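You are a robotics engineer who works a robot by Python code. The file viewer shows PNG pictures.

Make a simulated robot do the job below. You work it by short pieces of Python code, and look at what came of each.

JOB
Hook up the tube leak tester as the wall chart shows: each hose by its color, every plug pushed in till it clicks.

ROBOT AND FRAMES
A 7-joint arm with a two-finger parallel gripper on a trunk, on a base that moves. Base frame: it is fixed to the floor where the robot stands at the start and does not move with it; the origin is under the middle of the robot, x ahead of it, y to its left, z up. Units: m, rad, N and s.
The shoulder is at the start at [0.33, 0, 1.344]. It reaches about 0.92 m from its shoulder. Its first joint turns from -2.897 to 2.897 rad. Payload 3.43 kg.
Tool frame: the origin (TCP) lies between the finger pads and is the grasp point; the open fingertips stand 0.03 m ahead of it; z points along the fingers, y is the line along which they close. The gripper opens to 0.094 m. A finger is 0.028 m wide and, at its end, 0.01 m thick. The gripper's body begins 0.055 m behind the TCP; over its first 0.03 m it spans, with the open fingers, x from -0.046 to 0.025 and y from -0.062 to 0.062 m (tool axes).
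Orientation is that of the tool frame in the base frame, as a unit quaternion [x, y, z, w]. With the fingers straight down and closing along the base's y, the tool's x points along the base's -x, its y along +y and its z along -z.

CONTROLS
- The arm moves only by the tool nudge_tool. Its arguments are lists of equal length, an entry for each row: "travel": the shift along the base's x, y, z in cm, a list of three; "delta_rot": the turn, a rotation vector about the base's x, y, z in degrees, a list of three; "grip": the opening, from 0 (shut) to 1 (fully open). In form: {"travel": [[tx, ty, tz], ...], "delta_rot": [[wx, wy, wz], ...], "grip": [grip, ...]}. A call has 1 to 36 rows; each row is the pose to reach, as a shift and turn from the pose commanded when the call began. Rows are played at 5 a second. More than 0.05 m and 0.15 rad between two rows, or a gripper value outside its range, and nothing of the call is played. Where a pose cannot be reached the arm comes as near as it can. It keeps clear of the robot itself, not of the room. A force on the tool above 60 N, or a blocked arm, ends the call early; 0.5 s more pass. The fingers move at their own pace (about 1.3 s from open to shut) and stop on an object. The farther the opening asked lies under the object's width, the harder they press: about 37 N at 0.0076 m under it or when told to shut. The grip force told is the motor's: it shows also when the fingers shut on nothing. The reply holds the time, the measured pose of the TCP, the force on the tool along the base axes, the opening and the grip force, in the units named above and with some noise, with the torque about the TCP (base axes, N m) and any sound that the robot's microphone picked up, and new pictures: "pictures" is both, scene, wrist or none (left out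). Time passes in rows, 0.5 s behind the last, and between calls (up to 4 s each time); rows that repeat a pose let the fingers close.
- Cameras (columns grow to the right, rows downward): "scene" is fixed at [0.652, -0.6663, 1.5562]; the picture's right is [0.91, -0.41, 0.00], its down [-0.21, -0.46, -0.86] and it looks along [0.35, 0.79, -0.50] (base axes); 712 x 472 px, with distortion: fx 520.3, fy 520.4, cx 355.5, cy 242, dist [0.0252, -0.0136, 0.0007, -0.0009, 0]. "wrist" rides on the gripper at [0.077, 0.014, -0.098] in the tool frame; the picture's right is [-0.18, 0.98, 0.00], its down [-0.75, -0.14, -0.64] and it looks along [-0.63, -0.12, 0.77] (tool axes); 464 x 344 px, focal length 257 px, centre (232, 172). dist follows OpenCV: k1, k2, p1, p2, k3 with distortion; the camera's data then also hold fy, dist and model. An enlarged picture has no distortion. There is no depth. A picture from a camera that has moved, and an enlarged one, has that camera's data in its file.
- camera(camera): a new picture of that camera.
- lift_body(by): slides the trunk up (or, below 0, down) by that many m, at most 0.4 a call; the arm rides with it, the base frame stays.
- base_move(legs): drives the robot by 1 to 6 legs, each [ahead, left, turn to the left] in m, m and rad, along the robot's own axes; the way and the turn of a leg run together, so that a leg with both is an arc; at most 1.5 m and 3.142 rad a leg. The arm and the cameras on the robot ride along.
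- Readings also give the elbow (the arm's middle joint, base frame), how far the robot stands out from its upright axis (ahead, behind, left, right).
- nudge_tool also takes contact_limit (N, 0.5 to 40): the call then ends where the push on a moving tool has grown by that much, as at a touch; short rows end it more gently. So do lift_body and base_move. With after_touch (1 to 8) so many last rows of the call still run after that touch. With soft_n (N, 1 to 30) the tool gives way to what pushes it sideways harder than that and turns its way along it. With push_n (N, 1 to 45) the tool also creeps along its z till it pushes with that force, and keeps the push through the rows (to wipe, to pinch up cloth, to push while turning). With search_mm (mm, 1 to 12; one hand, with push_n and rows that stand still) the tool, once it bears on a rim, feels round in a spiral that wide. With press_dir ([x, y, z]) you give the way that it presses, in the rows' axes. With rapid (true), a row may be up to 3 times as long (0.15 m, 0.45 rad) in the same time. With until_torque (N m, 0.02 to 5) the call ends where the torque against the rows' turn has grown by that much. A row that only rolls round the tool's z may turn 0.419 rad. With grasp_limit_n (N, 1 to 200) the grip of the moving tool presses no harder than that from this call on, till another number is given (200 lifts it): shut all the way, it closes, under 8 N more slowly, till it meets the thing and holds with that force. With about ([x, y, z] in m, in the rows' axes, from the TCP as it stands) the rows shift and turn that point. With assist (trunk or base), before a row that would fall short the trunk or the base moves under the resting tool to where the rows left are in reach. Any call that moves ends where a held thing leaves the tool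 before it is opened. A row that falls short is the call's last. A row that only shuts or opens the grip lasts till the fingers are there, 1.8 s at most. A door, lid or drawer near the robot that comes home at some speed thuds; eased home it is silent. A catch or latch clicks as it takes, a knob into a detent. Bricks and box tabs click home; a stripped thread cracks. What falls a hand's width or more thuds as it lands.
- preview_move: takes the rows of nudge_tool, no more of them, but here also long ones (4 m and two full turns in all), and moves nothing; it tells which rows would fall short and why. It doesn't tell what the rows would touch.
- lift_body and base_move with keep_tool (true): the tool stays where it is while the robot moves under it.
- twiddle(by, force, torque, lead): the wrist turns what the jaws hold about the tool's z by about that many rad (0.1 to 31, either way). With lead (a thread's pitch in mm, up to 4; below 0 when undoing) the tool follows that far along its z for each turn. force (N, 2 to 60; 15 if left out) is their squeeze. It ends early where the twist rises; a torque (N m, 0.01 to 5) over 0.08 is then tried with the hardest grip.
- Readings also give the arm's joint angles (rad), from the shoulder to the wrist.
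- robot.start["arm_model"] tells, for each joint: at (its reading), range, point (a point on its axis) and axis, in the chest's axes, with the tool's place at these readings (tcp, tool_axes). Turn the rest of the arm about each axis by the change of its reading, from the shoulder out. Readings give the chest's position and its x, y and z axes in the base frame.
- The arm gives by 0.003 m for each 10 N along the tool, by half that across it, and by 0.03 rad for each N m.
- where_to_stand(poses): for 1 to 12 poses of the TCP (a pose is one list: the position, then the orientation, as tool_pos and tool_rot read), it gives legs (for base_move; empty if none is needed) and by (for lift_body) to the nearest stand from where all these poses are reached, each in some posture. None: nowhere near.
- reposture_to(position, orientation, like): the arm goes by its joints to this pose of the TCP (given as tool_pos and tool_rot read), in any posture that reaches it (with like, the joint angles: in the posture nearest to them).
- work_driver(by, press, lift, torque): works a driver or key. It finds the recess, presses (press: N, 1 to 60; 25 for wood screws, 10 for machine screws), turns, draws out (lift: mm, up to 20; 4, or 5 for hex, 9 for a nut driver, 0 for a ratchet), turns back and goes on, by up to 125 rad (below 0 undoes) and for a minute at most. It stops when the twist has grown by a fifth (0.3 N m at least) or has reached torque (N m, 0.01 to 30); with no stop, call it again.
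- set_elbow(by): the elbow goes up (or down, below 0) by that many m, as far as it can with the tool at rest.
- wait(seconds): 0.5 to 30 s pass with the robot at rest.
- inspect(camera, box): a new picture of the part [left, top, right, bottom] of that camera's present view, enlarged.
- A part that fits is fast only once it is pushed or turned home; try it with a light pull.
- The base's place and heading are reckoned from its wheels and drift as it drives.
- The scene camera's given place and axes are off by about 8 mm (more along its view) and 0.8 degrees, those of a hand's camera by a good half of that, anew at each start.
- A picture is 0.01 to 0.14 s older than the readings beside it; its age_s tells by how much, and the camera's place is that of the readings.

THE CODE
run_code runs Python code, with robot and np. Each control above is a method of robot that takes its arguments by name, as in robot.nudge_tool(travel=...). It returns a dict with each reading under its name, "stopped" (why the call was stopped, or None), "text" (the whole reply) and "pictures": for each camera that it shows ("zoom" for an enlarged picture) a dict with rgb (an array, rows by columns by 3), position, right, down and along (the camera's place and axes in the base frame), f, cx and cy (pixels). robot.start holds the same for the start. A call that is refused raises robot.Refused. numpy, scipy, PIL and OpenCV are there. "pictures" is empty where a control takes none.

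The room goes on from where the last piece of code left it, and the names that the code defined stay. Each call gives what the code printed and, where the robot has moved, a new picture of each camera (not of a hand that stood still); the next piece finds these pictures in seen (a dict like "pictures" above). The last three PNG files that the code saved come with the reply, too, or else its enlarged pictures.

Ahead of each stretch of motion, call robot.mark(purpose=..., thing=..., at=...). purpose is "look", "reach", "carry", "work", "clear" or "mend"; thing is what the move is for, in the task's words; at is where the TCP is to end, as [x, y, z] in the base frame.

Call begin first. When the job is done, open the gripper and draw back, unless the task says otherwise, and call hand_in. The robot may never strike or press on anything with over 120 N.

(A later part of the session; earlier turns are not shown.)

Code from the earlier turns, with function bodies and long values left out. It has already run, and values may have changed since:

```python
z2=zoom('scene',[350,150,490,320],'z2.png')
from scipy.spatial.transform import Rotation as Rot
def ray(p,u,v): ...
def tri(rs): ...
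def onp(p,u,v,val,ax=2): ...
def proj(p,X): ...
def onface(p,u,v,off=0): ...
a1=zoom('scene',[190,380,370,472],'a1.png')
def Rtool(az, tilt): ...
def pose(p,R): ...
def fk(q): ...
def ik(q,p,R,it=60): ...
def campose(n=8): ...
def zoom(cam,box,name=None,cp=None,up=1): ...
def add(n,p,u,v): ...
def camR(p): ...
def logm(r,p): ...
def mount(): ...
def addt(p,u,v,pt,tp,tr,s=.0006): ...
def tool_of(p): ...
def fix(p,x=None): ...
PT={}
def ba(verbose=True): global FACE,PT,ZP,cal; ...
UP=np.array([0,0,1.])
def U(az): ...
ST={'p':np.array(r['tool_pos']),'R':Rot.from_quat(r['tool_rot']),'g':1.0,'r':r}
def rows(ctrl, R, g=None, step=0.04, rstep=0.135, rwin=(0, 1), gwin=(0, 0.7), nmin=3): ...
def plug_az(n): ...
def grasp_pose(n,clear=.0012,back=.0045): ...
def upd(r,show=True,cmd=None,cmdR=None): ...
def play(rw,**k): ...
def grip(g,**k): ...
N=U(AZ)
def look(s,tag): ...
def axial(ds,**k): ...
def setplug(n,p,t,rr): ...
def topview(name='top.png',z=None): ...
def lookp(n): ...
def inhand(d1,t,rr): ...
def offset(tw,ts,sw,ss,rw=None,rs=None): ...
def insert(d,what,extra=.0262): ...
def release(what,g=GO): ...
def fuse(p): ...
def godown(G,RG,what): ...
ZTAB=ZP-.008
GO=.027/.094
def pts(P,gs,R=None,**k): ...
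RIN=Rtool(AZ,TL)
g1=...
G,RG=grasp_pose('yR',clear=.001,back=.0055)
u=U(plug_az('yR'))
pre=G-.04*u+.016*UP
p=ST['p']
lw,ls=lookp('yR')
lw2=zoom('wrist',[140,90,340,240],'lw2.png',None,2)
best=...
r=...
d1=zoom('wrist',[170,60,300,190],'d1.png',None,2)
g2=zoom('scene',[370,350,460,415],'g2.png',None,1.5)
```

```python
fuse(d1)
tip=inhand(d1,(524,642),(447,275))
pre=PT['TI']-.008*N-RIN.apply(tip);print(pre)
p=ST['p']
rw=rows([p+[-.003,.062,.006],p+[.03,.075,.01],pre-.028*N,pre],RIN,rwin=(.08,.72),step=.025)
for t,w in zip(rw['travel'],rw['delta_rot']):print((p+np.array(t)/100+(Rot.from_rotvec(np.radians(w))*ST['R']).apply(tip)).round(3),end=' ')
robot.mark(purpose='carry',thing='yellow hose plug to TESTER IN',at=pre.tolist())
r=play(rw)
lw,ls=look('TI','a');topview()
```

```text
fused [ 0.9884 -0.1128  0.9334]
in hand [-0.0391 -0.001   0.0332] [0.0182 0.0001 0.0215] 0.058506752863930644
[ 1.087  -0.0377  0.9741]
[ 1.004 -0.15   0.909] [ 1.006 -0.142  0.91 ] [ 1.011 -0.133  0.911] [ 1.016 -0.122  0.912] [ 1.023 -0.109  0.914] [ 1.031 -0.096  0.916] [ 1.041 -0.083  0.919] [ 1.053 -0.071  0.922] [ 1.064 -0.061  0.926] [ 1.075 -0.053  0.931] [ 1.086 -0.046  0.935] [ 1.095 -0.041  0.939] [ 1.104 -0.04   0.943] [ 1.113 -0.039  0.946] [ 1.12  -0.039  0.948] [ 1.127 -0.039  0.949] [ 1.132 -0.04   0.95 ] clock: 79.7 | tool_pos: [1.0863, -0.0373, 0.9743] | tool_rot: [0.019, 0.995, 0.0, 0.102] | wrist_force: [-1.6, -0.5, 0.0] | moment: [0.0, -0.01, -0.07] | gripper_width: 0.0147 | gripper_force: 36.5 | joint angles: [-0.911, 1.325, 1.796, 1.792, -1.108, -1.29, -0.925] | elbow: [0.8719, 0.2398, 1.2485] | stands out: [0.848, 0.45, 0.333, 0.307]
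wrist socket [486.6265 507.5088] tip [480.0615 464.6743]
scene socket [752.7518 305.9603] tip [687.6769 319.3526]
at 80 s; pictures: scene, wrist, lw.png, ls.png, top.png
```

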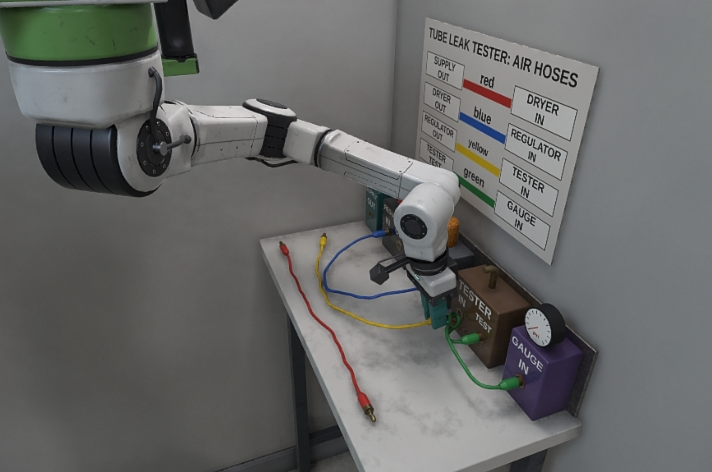

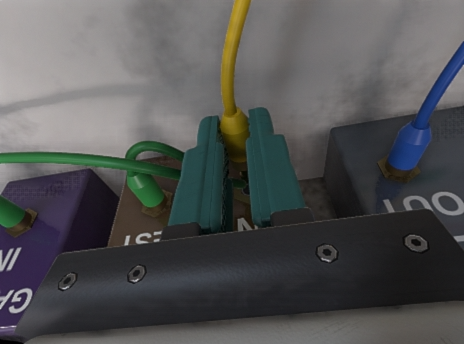

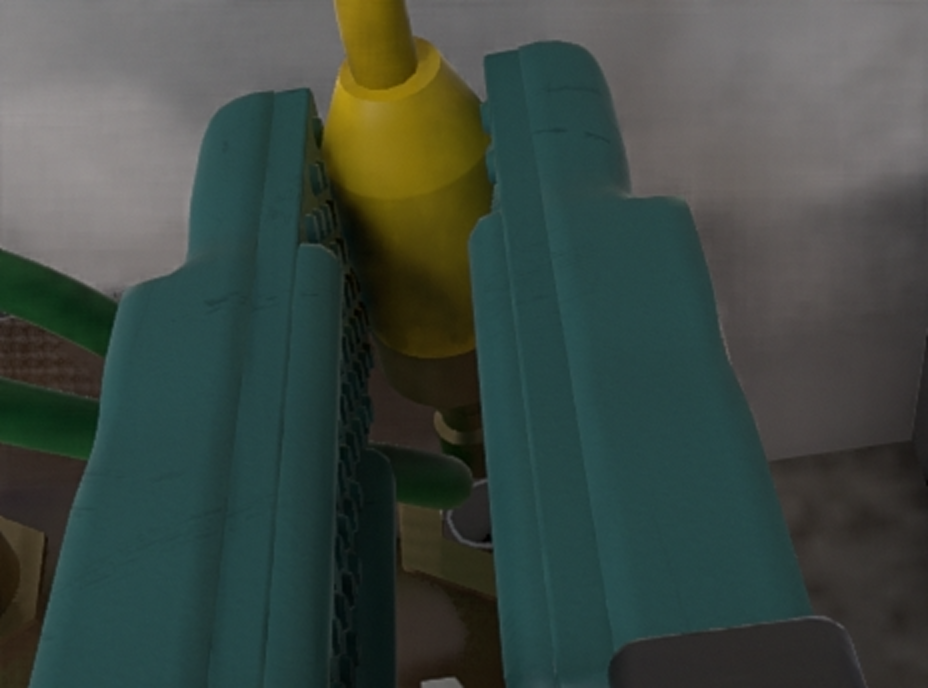

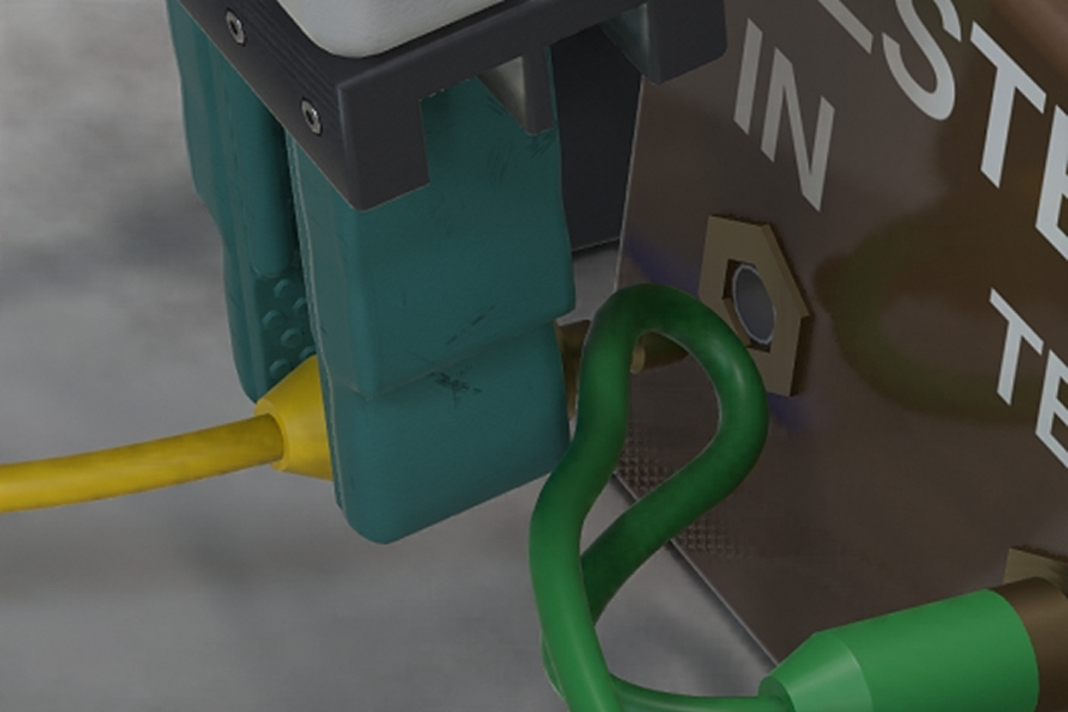

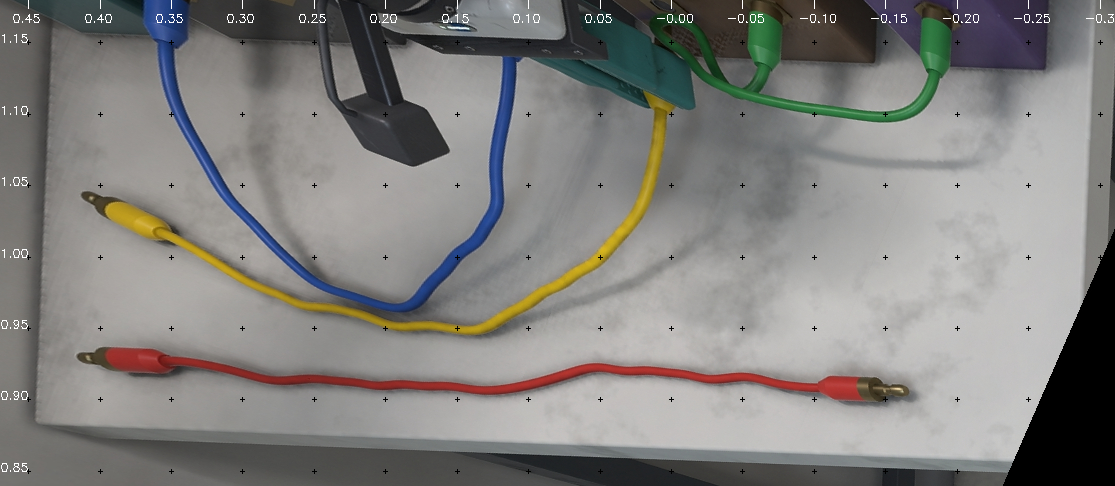

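```python
tgt=ST['p']+[-.004,.045,0]
robot.mark(purpose='mend',thing='green hose caught on the finger',at=tgt.tolist())
r=play(rows([tgt],RIN,step=.012),contact_limit=7)
topview()
g2=zoom('scene',[400,290,540,410],'g2.png',None,1.5)
```

```text
clock: 81.9 | tool_pos: [1.0833, 0.0068, 0.9736] | tool_rot: [0.018, 0.995, 0.001, 0.102] | wrist_force: [0.2, -0.2, -0.9] | moment: [0.0, -0.02, 0.0] | gripper_width: 0.0147 | gripper_force: 36.5 | joint angles: [-1.014, 1.344, 1.82, 1.801, -1.131, -1.25, -0.838] | elbow: [0.8452, 0.2626, 1.256] | stands out: [0.839, 0.45, 0.359, 0.307]
at 82 s; pictures: scene, wrist, top.png, g2.png
```

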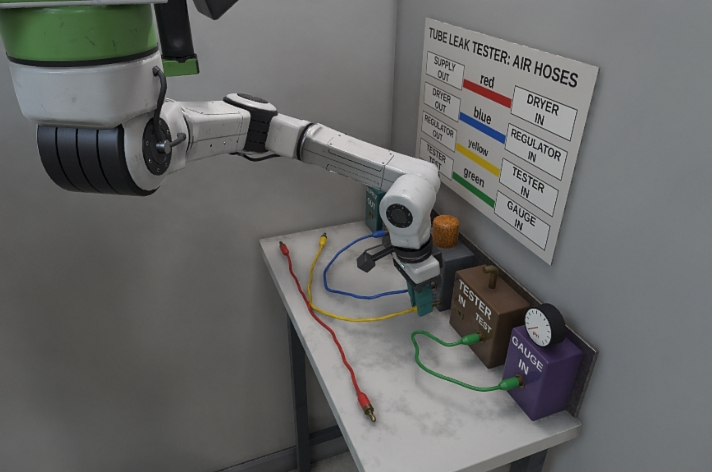

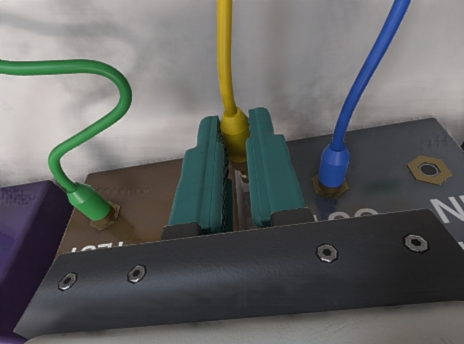

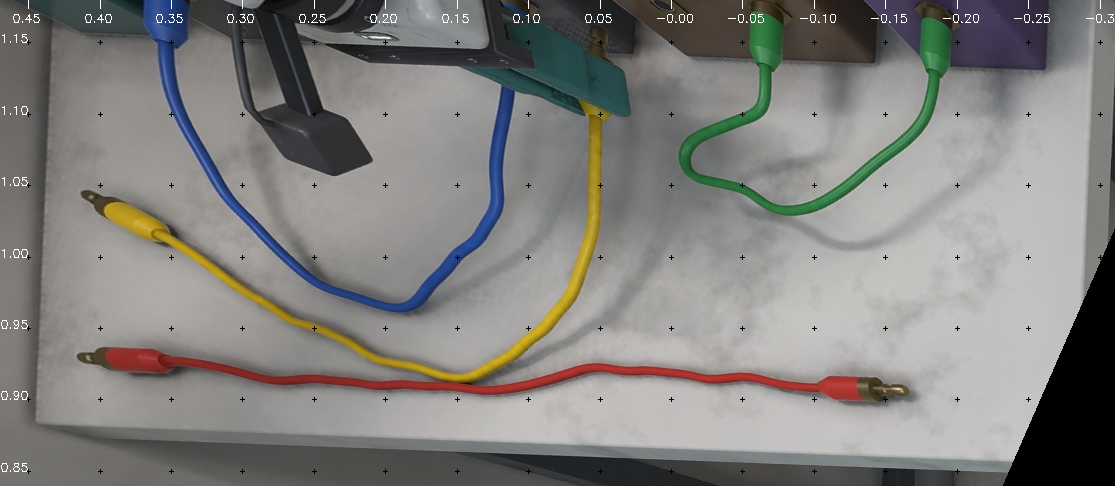

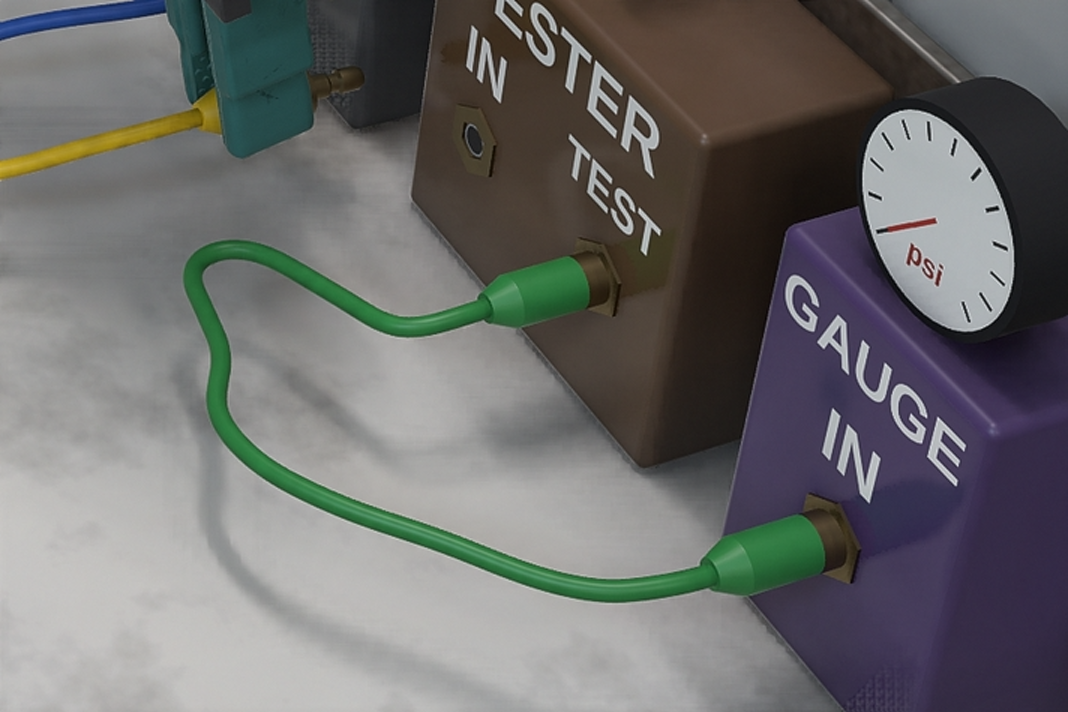

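```python
pre=pre+.001*N
robot.mark(purpose='carry',thing='yellow hose plug to TESTER IN',at=pre.tolist())
r=play(rows([pre-.004*N,pre],RIN,step=.015))
lw,ls=look('TI','a')
```

```text
clock: 83.1 | tool_pos: [1.0875, -0.0398, 0.9749] | tool_rot: [0.018, 0.995, 0.002, 0.103] | wrist_force: [0.4, -0.1, -0.2] | moment: [-0.02, 0.02, -0.01] | gripper_width: 0.0147 | gripper_force: 36.3 | joint angles: [-0.904, 1.318, 1.787, 1.791, -1.103, -1.299, -0.929] | elbow: [0.872, 0.2334, 1.2441] | stands out: [0.849, 0.45, 0.331, 0.307]
wrist socket [505.2951 496.8431] tip [480.1229 464.5221]
scene socket [752.7518 305.9603] tip [704.1418 326.0371]
at 83 s; pictures: scene, wrist, lw.png, ls.png
```

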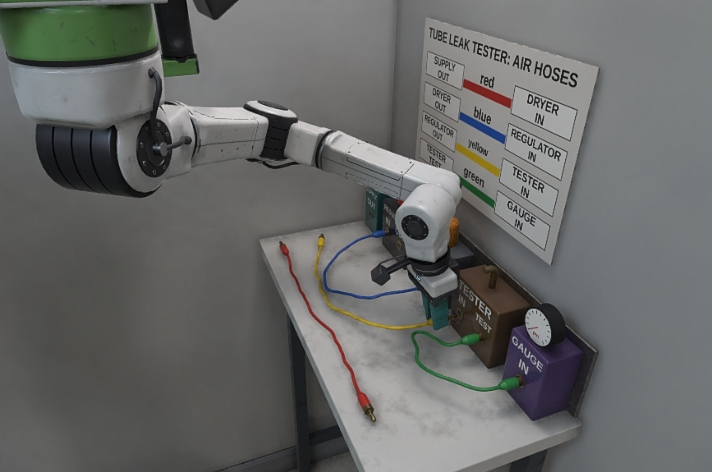

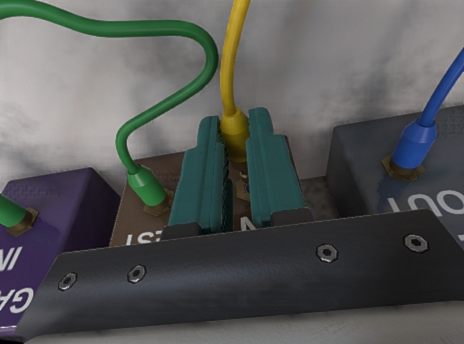

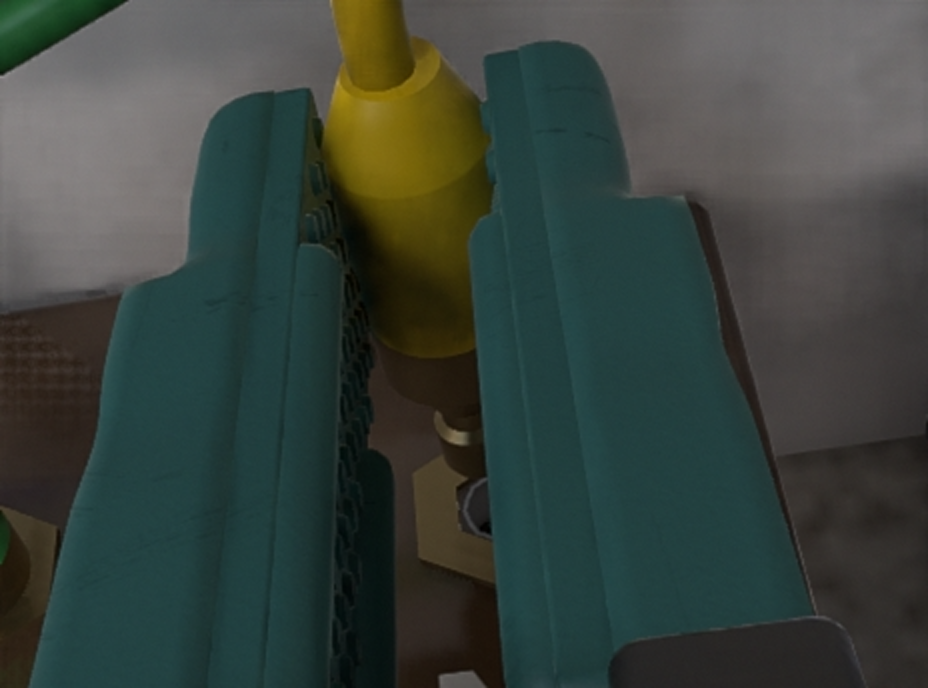

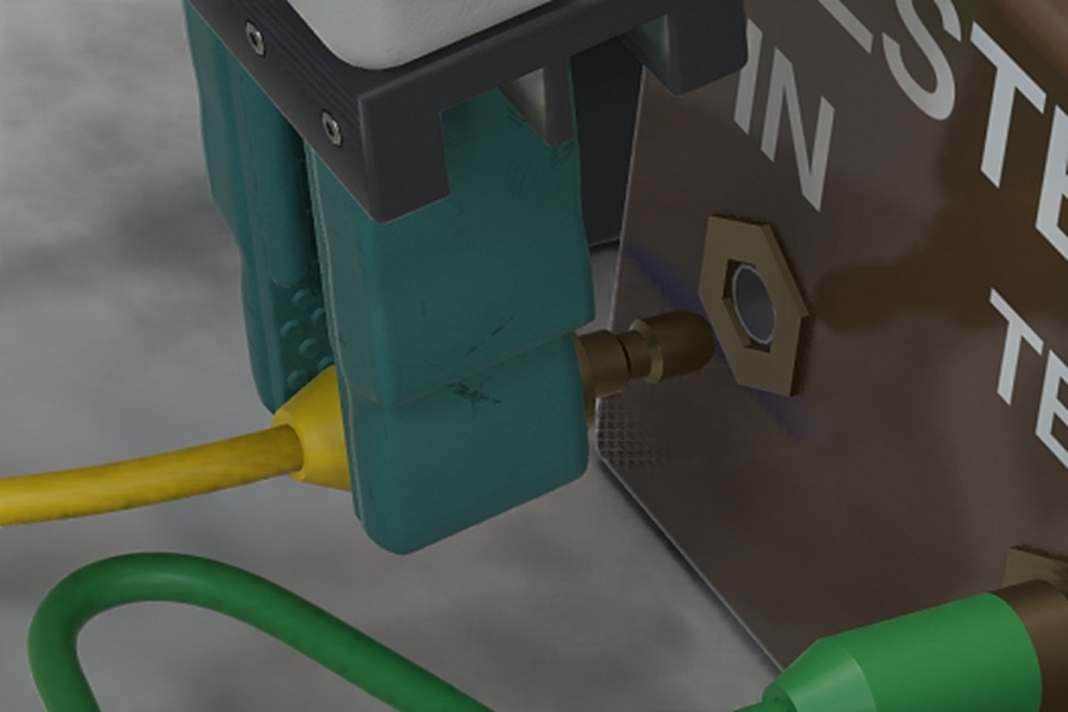

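```python
def insert(d,what,extra=.0262):
    lat=d-(d@N)*N;tgt=ST['p']+d+extra*N
    robot.mark(purpose='work',thing=what,at=(ST['p']+d+.021*N).tolist())
    r=play(rows([ST['p']+lat+.001*N,ST['p']+lat+.002*N,ST['p']+lat+.004*N,tgt],ST['R'],step=.004),contact_limit=28)
    if 'snap' in r['text'] and r['stopped'] is None:
        f=-np.array(r['wrist_force'])@N;b=(f+6)/2600
        r=axial([-b/3,-2*b/3,-b])
    return r
d=offset((472,465),(706,338),(500,502),(750,305),(386,68),(291,443))
if np.linalg.norm(d-(d@N)*N)<.0035:
    r=insert(d,'yellow hose plug into TESTER IN')
    lw,ls=look('TI','a');topview()
    g1=zoom('scene',[290,220,370,280],'g1.png',None,1.5)
```

```text
tip (array([ 1.1316, -0.0427,  0.95  ]), [0.0004057081592051707, 0.00040570815920505275]) sock (array([ 1.1392, -0.0406,  0.9509]), [0.00011168020109101611, 0.00011168020109085932]) d [0.0076 0.0021 0.0009] lat [0.0001 0.0024 0.0009]
axis [ 0.0578 -0.0031  0.0005] -3.048398038957006 0.4991245551643612
clock: 85.6 | tool_pos: [1.1166, -0.0385, 0.9764] | tool_rot: [0.022, 0.995, -0.004, 0.097] | wrist_force: [-13.2, -1.6, -1.7] | moment: [-0.07, 0.33, -0.08] | gripper_width: 0.0147 | gripper_force: 37.3 | joint angles: [-0.862, 1.321, 1.763, 1.676, -1.154, -1.278, -0.841] | elbow: [0.8857, 0.2283, 1.2495] | stands out: [0.876, 0.45, 0.321, 0.307] | heard: snap
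clock: 86.4 | tool_pos: [1.1162, -0.0371, 0.9756] | tool_rot: [0.022, 0.994, -0.004, 0.104] | wrist_force: [3.2, -4.3, -2.6] | moment: [-0.09, 0.07, -0.15] | gripper_width: 0.0147 | gripper_force: 37.4 | joint angles: [-0.871, 1.318, 1.765, 1.691, -1.136, -1.271, -0.852] | elbow: [0.8819, 0.2251, 1.2462] | stands out: [0.873, 0.449, 0.323, 0.307]
wrist socket [450.0708 339.8306] tip [480.6757 464.4208]
scene socket [752.7518 305.9603] tip [896.4697 257.0791]
at 86 s; pictures: scene, wrist, ls.png, top.png, g1.png
```

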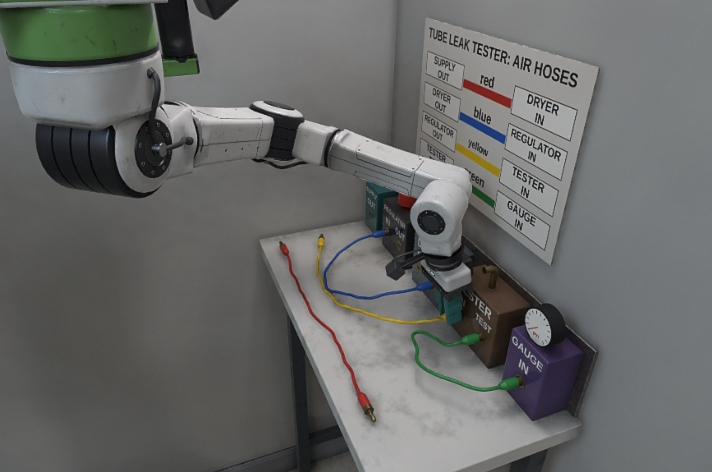

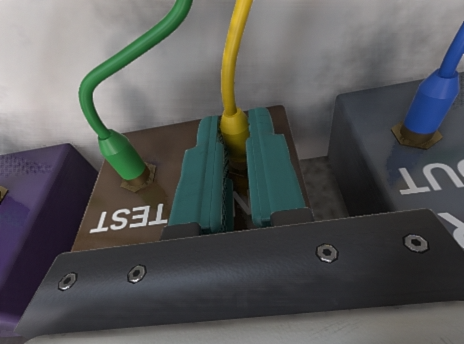

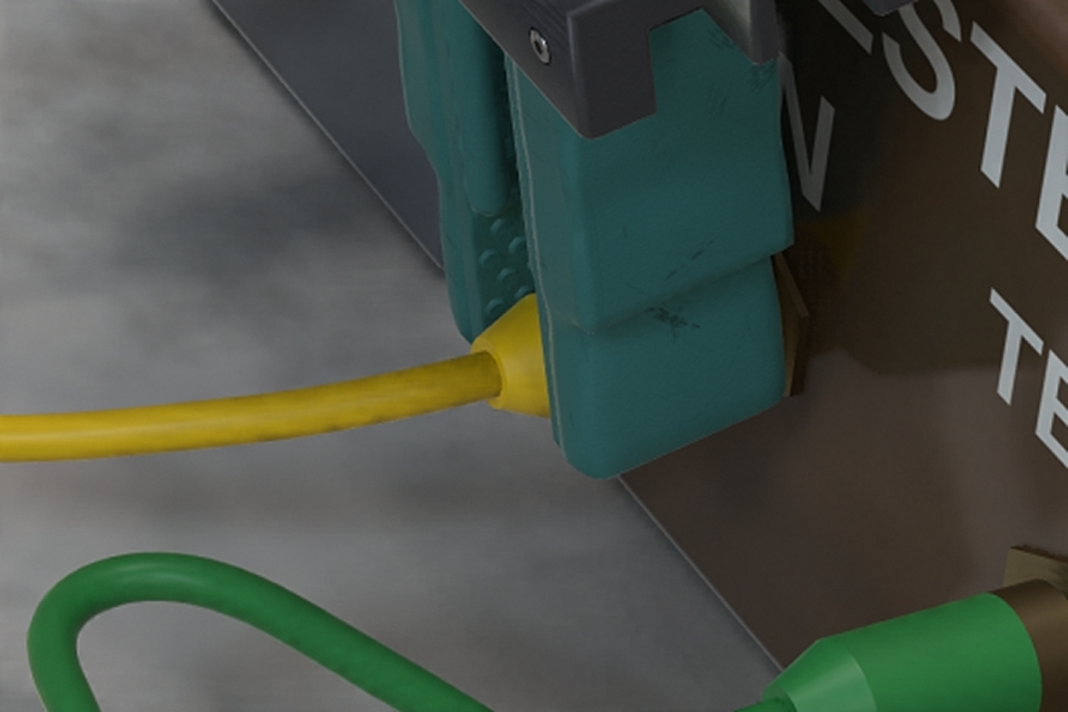

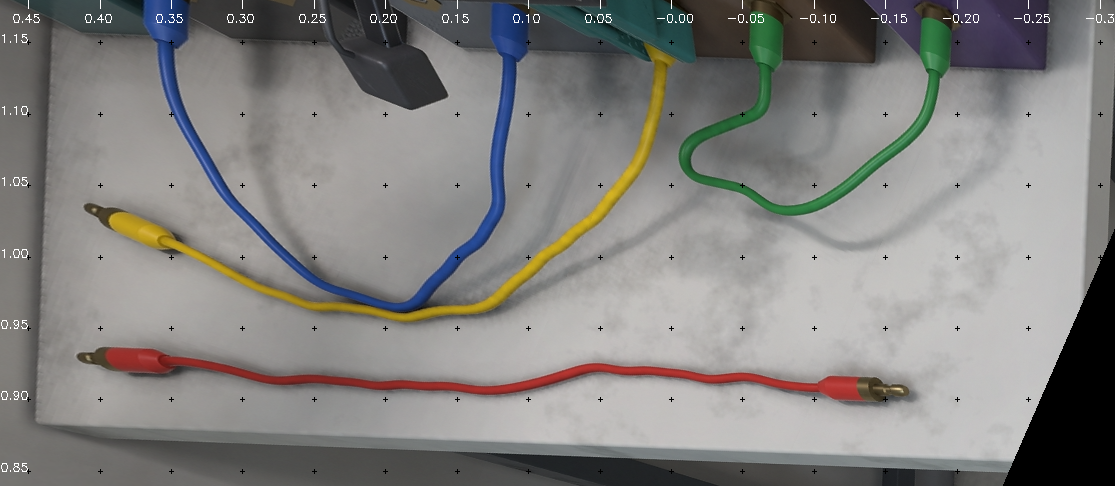

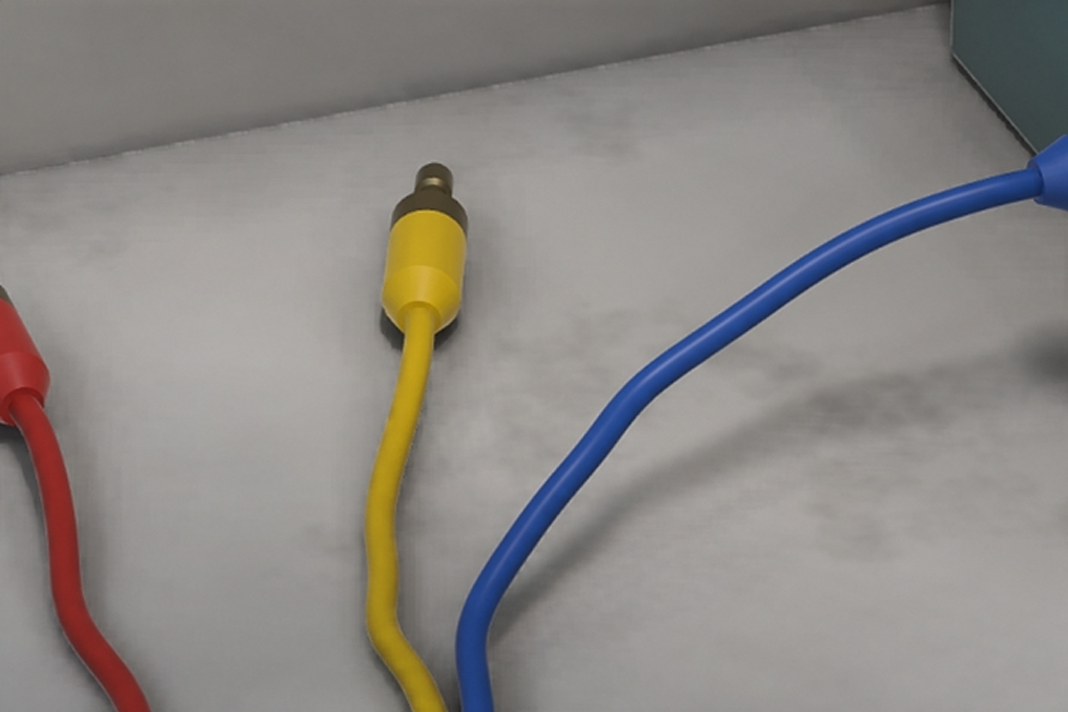

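```python
setplug('yL',g1,(435,174),(420,318))
GO=.03/.094
G,RG=grasp_pose('yL',clear=.001,back=.005);print(G)
r=release('yellow hose plug in TESTER IN',GO)
fuse(robot.camera(camera='wrist')['pictures']['wrist'])
pre=G+.024*UP
robot.mark(purpose='reach',thing='yellow hose, left plug',at=G.tolist())
p=ST['p']
r=play(rows([p+[-.015,0,.06],p+[-.08,.0,.075],pre+[.01,-.06,.11],pre+[0,0,.07],pre],RG,rwin=(.18,.9)))
lw,ls=lookp('yL');fuse(lw)
```

```text
yL [1.0324 0.4008 0.9085] [1.0092 0.3478 0.9085] 0.05787460910317521 66.38774060255565
[1.0146 0.3602 0.9337]
clock: 88.0 | tool_pos: [1.1182, -0.0378, 0.9765] | tool_rot: [0.022, 0.994, -0.005, 0.104] | wrist_force: [-0.5, 0.0, -0.6] | mean force: [-0.39, -0.59, -0.5] | moment: [0.0, -0.02, 0.03] | gripper_width: 0.0297 | gripper_force: 0.0 | joint angles: [-0.871, 1.318, 1.761, 1.688, -1.141, -1.272, -0.846] | elbow: [0.8819, 0.2251, 1.2462] | stands out: [0.874, 0.45, 0.323, 0.307]
fused [ 1.1173 -0.0375  0.9759]
clock: 91.6 | tool_pos: [1.0124, 0.3596, 0.9562] | tool_rot: [-0.546, 0.831, 0.059, 0.086] | wrist_force: [-0.1, -0.7, 0.7] | moment: [0.01, 0.03, 0.0] | gripper_width: 0.0297 | gripper_force: 0.1 | joint angles: [-1.538, 1.264, 1.691, 1.435, -1.087, -1.326, -1.133] | elbow: [0.6758, 0.3224, 1.2322] | stands out: [0.767, 0.45, 0.458, 0.307]
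wrist tip [487.4641 527.6758] rear [401.875  163.5366]
scene tip [540.643  340.8249] rear [526.5595 475.9797]
tool by cam [1.0111 0.3612 0.9574] est [1.014  0.36   0.9573]
fused [1.0125 0.3603 0.957 ]
at 92 s; pictures: scene, wrist, lw.png, ls.png
```

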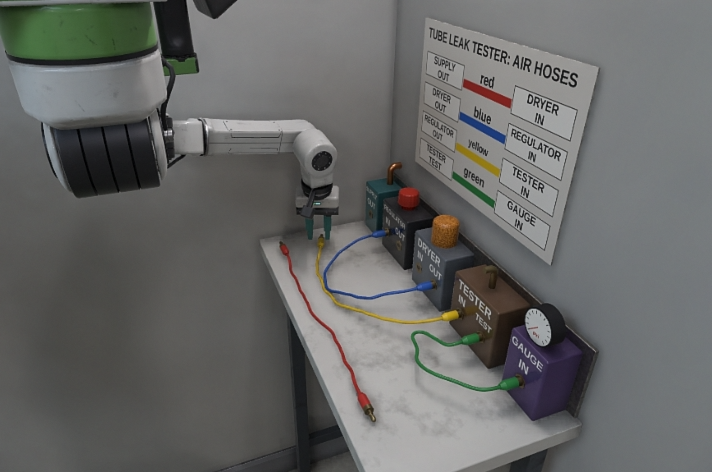

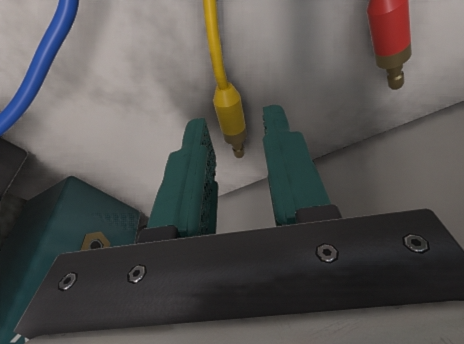

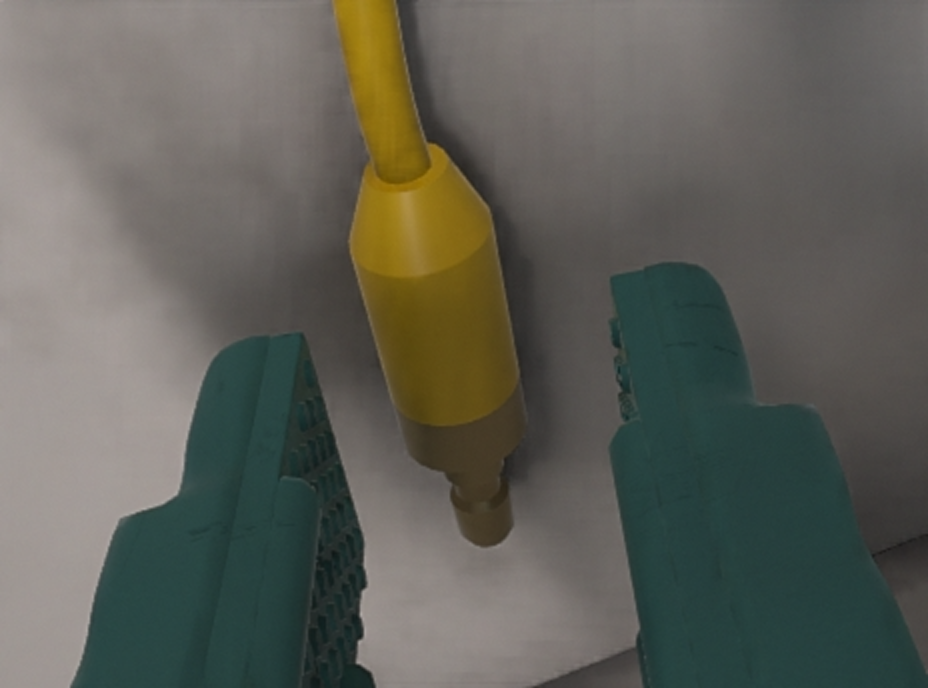

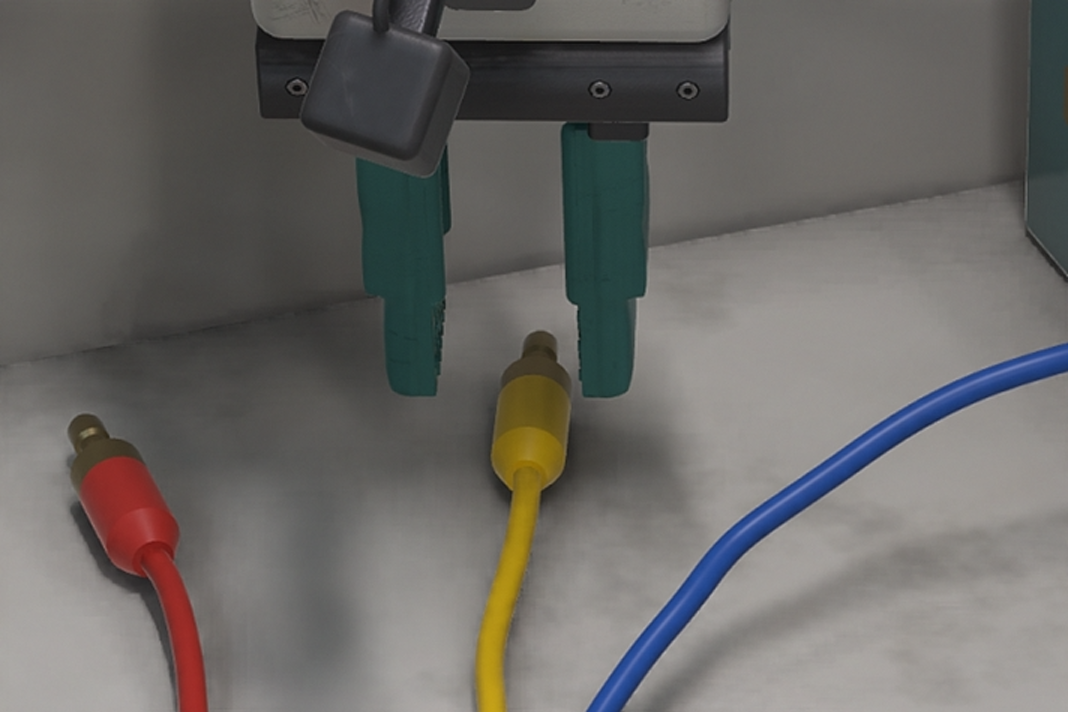

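```python
r,d1=godown(G+[.001,0,0],RG,'yellow hose, left plug')
a1['cam']='scene';A1=fix(a1)
print('skirt',onp(A1,230,470,0),onp(A1,420,406,0),onp(A1,625,338,0))
Z2=fix(z2);print('table edge',onp(fix(ls),0,365,ZTAB),onp(fix(ls),1020,182,ZTAB))
```

```text
clock: 93.0 | tool_pos: [1.0156, 0.3614, 0.9331] | tool_rot: [-0.547, 0.831, 0.059, 0.085] | wrist_force: [-0.2, -0.4, 1.6] | moment: [-0.02, 0.0, 0.01] | gripper_width: 0.0297 | gripper_force: 0.1 | joint angles: [-1.522, 1.227, 1.702, 1.386, -1.059, -1.295, -1.117] | elbow: [0.6771, 0.3183, 1.2184] | stands out: [0.77, 0.45, 0.455, 0.307]
clock: 94.0 | tool_pos: [1.0155, 0.3612, 0.9342] | tool_rot: [-0.547, 0.831, 0.059, 0.085] | wrist_force: [-0.9, -0.8, 0.2] | mean force: [-0.18, -0.01, 0.1] | moment: [-0.01, 0.0, -0.02] | gripper_width: 0.0148 | gripper_force: 37.2 | joint angles: [-1.522, 1.227, 1.7, 1.386, -1.059, -1.297, -1.117] | elbow: [0.679, 0.3211, 1.2184] | stands out: [0.77, 0.45, 0.455, 0.307]
skirt [0.7699 0.4504 0.    ] [0.9323 0.4447 0.    ] [1.1185 0.4372 0.    ]
table edge [0.922  0.4515 0.9005] [1.1681 0.4397 0.9005]
at 94 s; pictures: scene, wrist, d1.png
```

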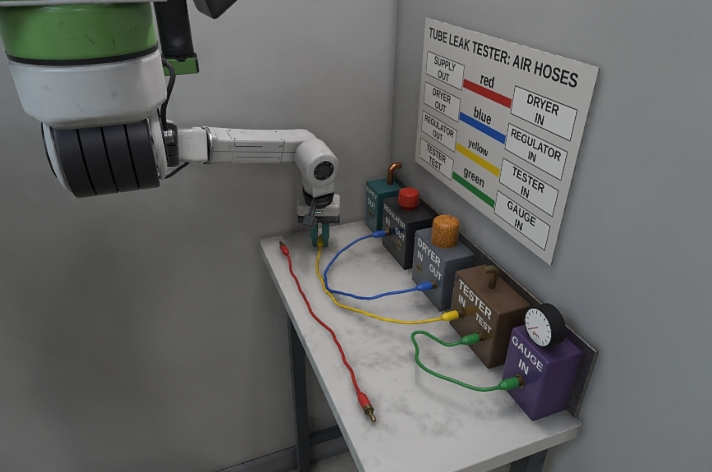

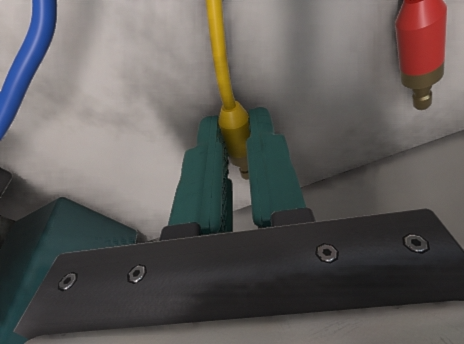

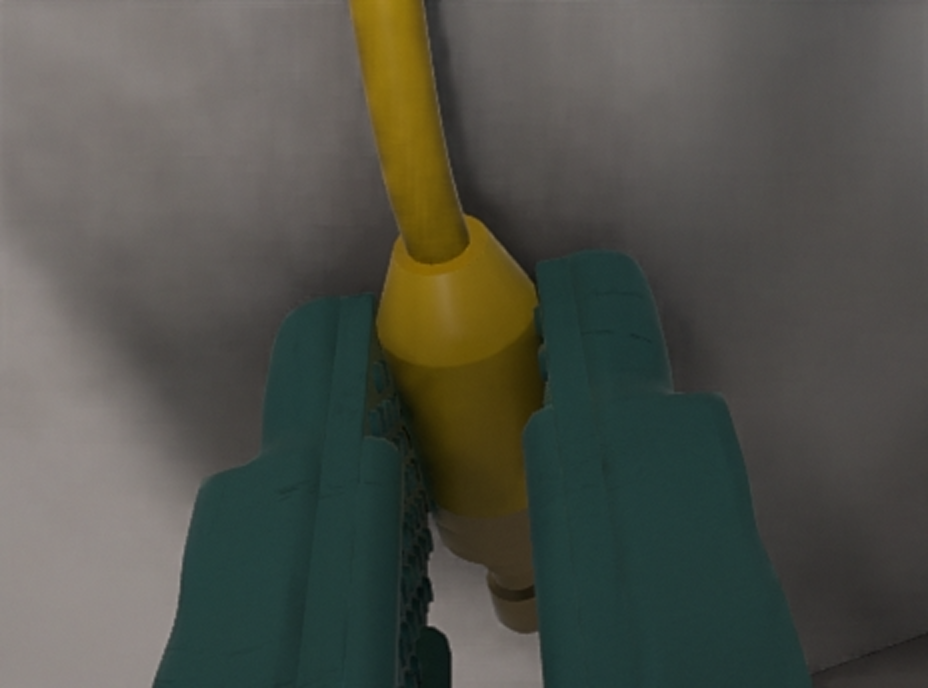

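```python
fuse(d1)
tip=inhand(d1,(521,621),(440,244))
pre=PT['RO']-.008*N-RIN.apply(tip);print(pre)
p=ST['p']
rw=rows([p+[-.005,-.005,.09],p+[.02,-.04,.105],pre+[-.02,-.005,.07],pre+[-.015,0,.012],pre],RIN,rwin=(.2,.85),step=.03)
for t,w in zip(rw['travel'],rw['delta_rot']):print((p+np.array(t)/100+(Rot.from_rotvec(np.radians(w))*ST['R']).apply(tip)).round(3),end=' ')
robot.mark(purpose='carry',thing='yellow hose plug to REGULATOR OUT',at=pre.tolist())
r=play(rw)
lw,ls=look('RO','a');topview()
```

```text
fused [1.0154 0.3613 0.9344]
in hand [-0.0368 -0.001   0.0346] [ 0.0208 -0.0001  0.0225] 0.058914805725143744
[1.0989 0.2212 0.9759]
[1.032 0.4   0.917] [1.032 0.399 0.927] [1.032 0.397 0.94 ] [1.035 0.392 0.953] [1.042 0.384 0.967] [1.05  0.371 0.979] [1.06  0.355 0.989] [1.071 0.336 0.996] [1.082 0.316 0.999] [1.093 0.295 1.   ] [1.103 0.275 0.997] [1.112 0.256 0.992] [1.12  0.24  0.985] [1.126 0.228 0.976] [1.132 0.221 0.965] [1.137 0.22  0.956] [1.142 0.219 0.95 ] clock: 98.0 | tool_pos: [1.0981, 0.2209, 0.9761] | tool_rot: [0.019, 0.994, -0.002, 0.104] | wrist_force: [1.1, 0.4, 0.2] | moment: [0.01, -0.02, 0.02] | gripper_width: 0.0148 | gripper_force: 37.3 | joint angles: [-1.335, 1.302, 1.723, 1.497, -1.274, -1.199, -0.171] | elbow: [0.7467, 0.3146, 1.2425] | stands out: [0.835, 0.45, 0.409, 0.307]
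wrist socket [494.3961 484.995 ] tip [476.6181 442.2208]
scene socket [709.0367 321.0453] tip [658.6746 335.4854]
at 98 s; pictures: scene, wrist, lw.png, ls.png, top.png
```

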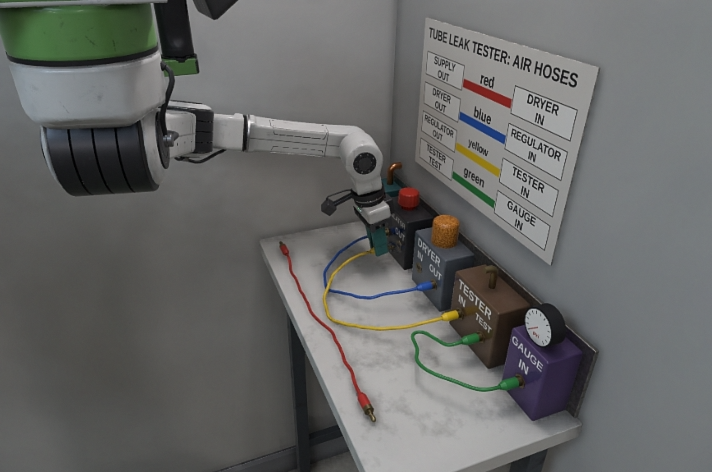

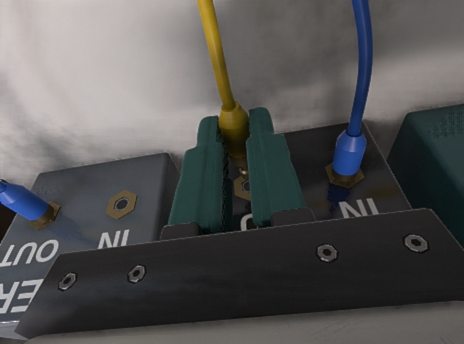

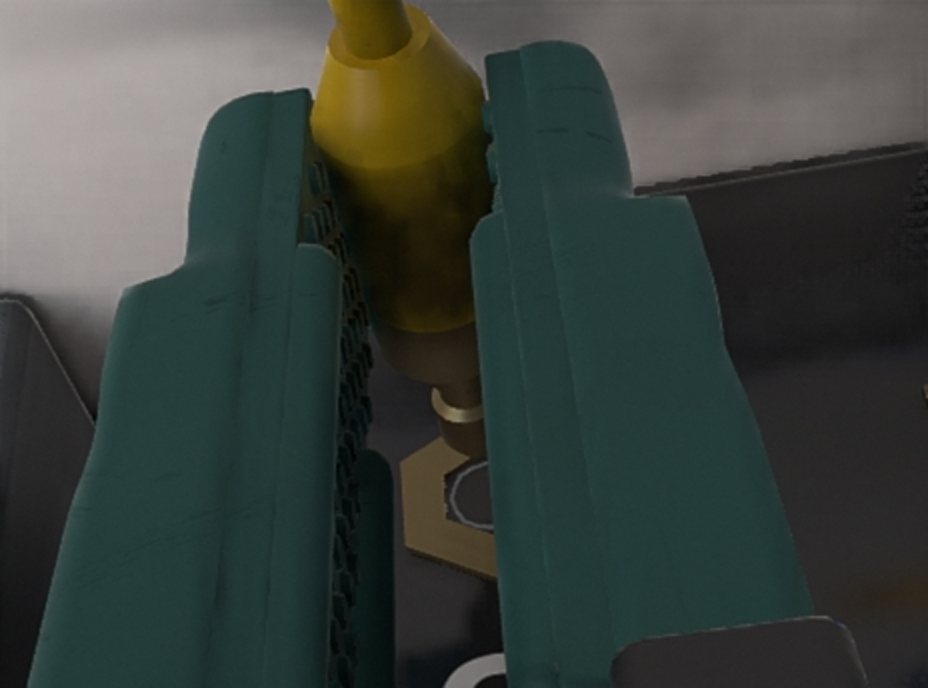

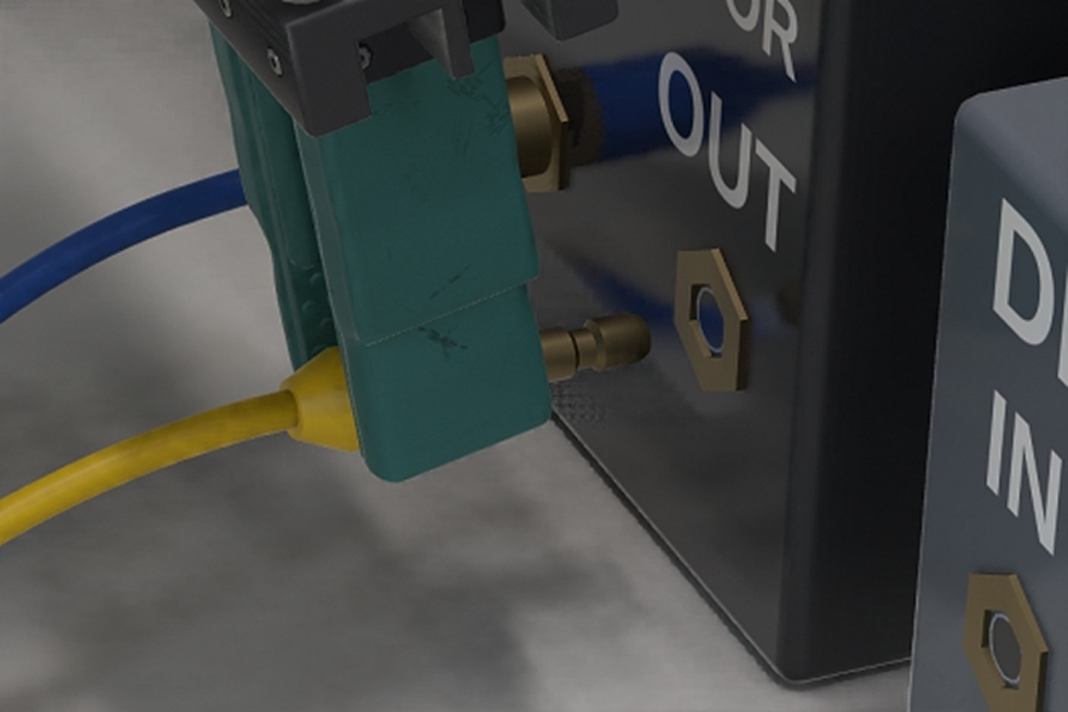

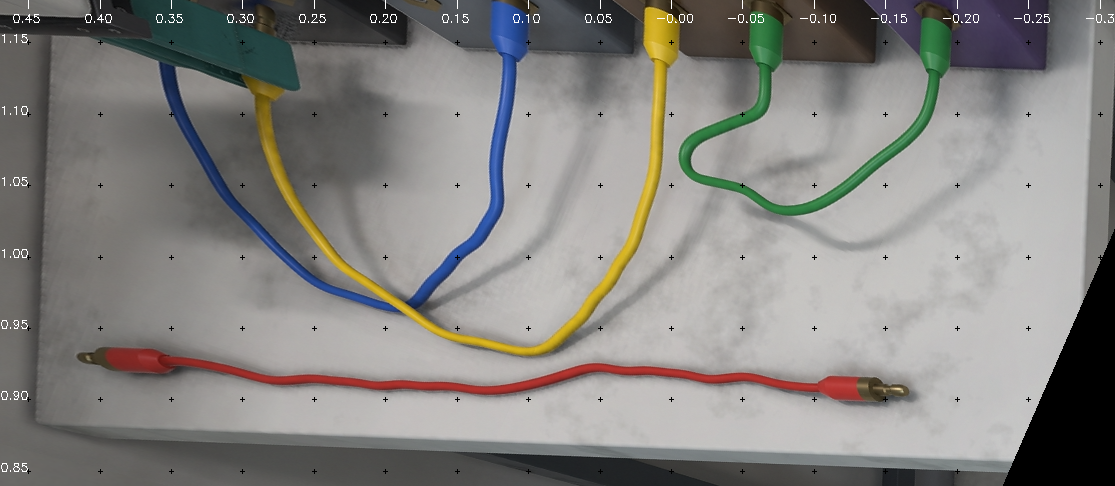

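```python
d=offset((470,443),(646,337),(486,490),(709,320),(378,36),(292,405))
d[1]-=.0005
if np.linalg.norm(d-(d@N)*N)<.0035:
    r=insert(d,'yellow hose plug into REGULATOR OUT')
    lw,ls=look('RO','a');topview()
    g1=zoom('scene',[250,225,330,285],'g1.png',None,1.5)
```

```text
tip (array([1.1389, 0.2179, 0.9508]), [0.0004556592707790487, 0.0004556592707787306]) sock (array([1.1495, 0.2182, 0.9507]), [1.045092014140292e-05, 1.0450920141094334e-05]) d [ 0.0106  0.0002 -0.0001] lat [ 0.      0.0007 -0.0001]
axis [ 0.0579 -0.0026 -0.0003] -2.54602386140598 -0.3388558305269491
clock: 100.8 | tool_pos: [1.1304, 0.2197, 0.9763] | tool_rot: [0.02, 0.995, -0.002, 0.1] | wrist_force: [-16.2, -0.8, 5.1] | moment: [-0.05, 0.18, -0.03] | gripper_width: 0.0148 | gripper_force: 36.9 | joint angles: [-1.241, 1.292, 1.682, 1.372, -1.292, -1.21, -0.124] | elbow: [0.7718, 0.3033, 1.2428] | stands out: [0.868, 0.45, 0.4, 0.307] | heard: snap
clock: 101.8 | tool_pos: [1.1287, 0.22, 0.9758] | tool_rot: [0.02, 0.994, -0.001, 0.11] | wrist_force: [6.7, -1.3, 0.2] | moment: [-0.01, -0.16, -0.02] | gripper_width: 0.0148 | gripper_force: 36.7 | joint angles: [-1.258, 1.288, 1.684, 1.393, -1.276, -1.196, -0.134] | elbow: [0.7721, 0.303, 1.2381] | stands out: [0.866, 0.449, 0.401, 0.307]
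wrist socket [456.6104 310.9618] tip [477.0256 442.1462]
scene socket [709.0367 321.0453] tip [846.344  293.9971]
at 102 s; pictures: scene, wrist, ls.png, top.png, g1.png
```

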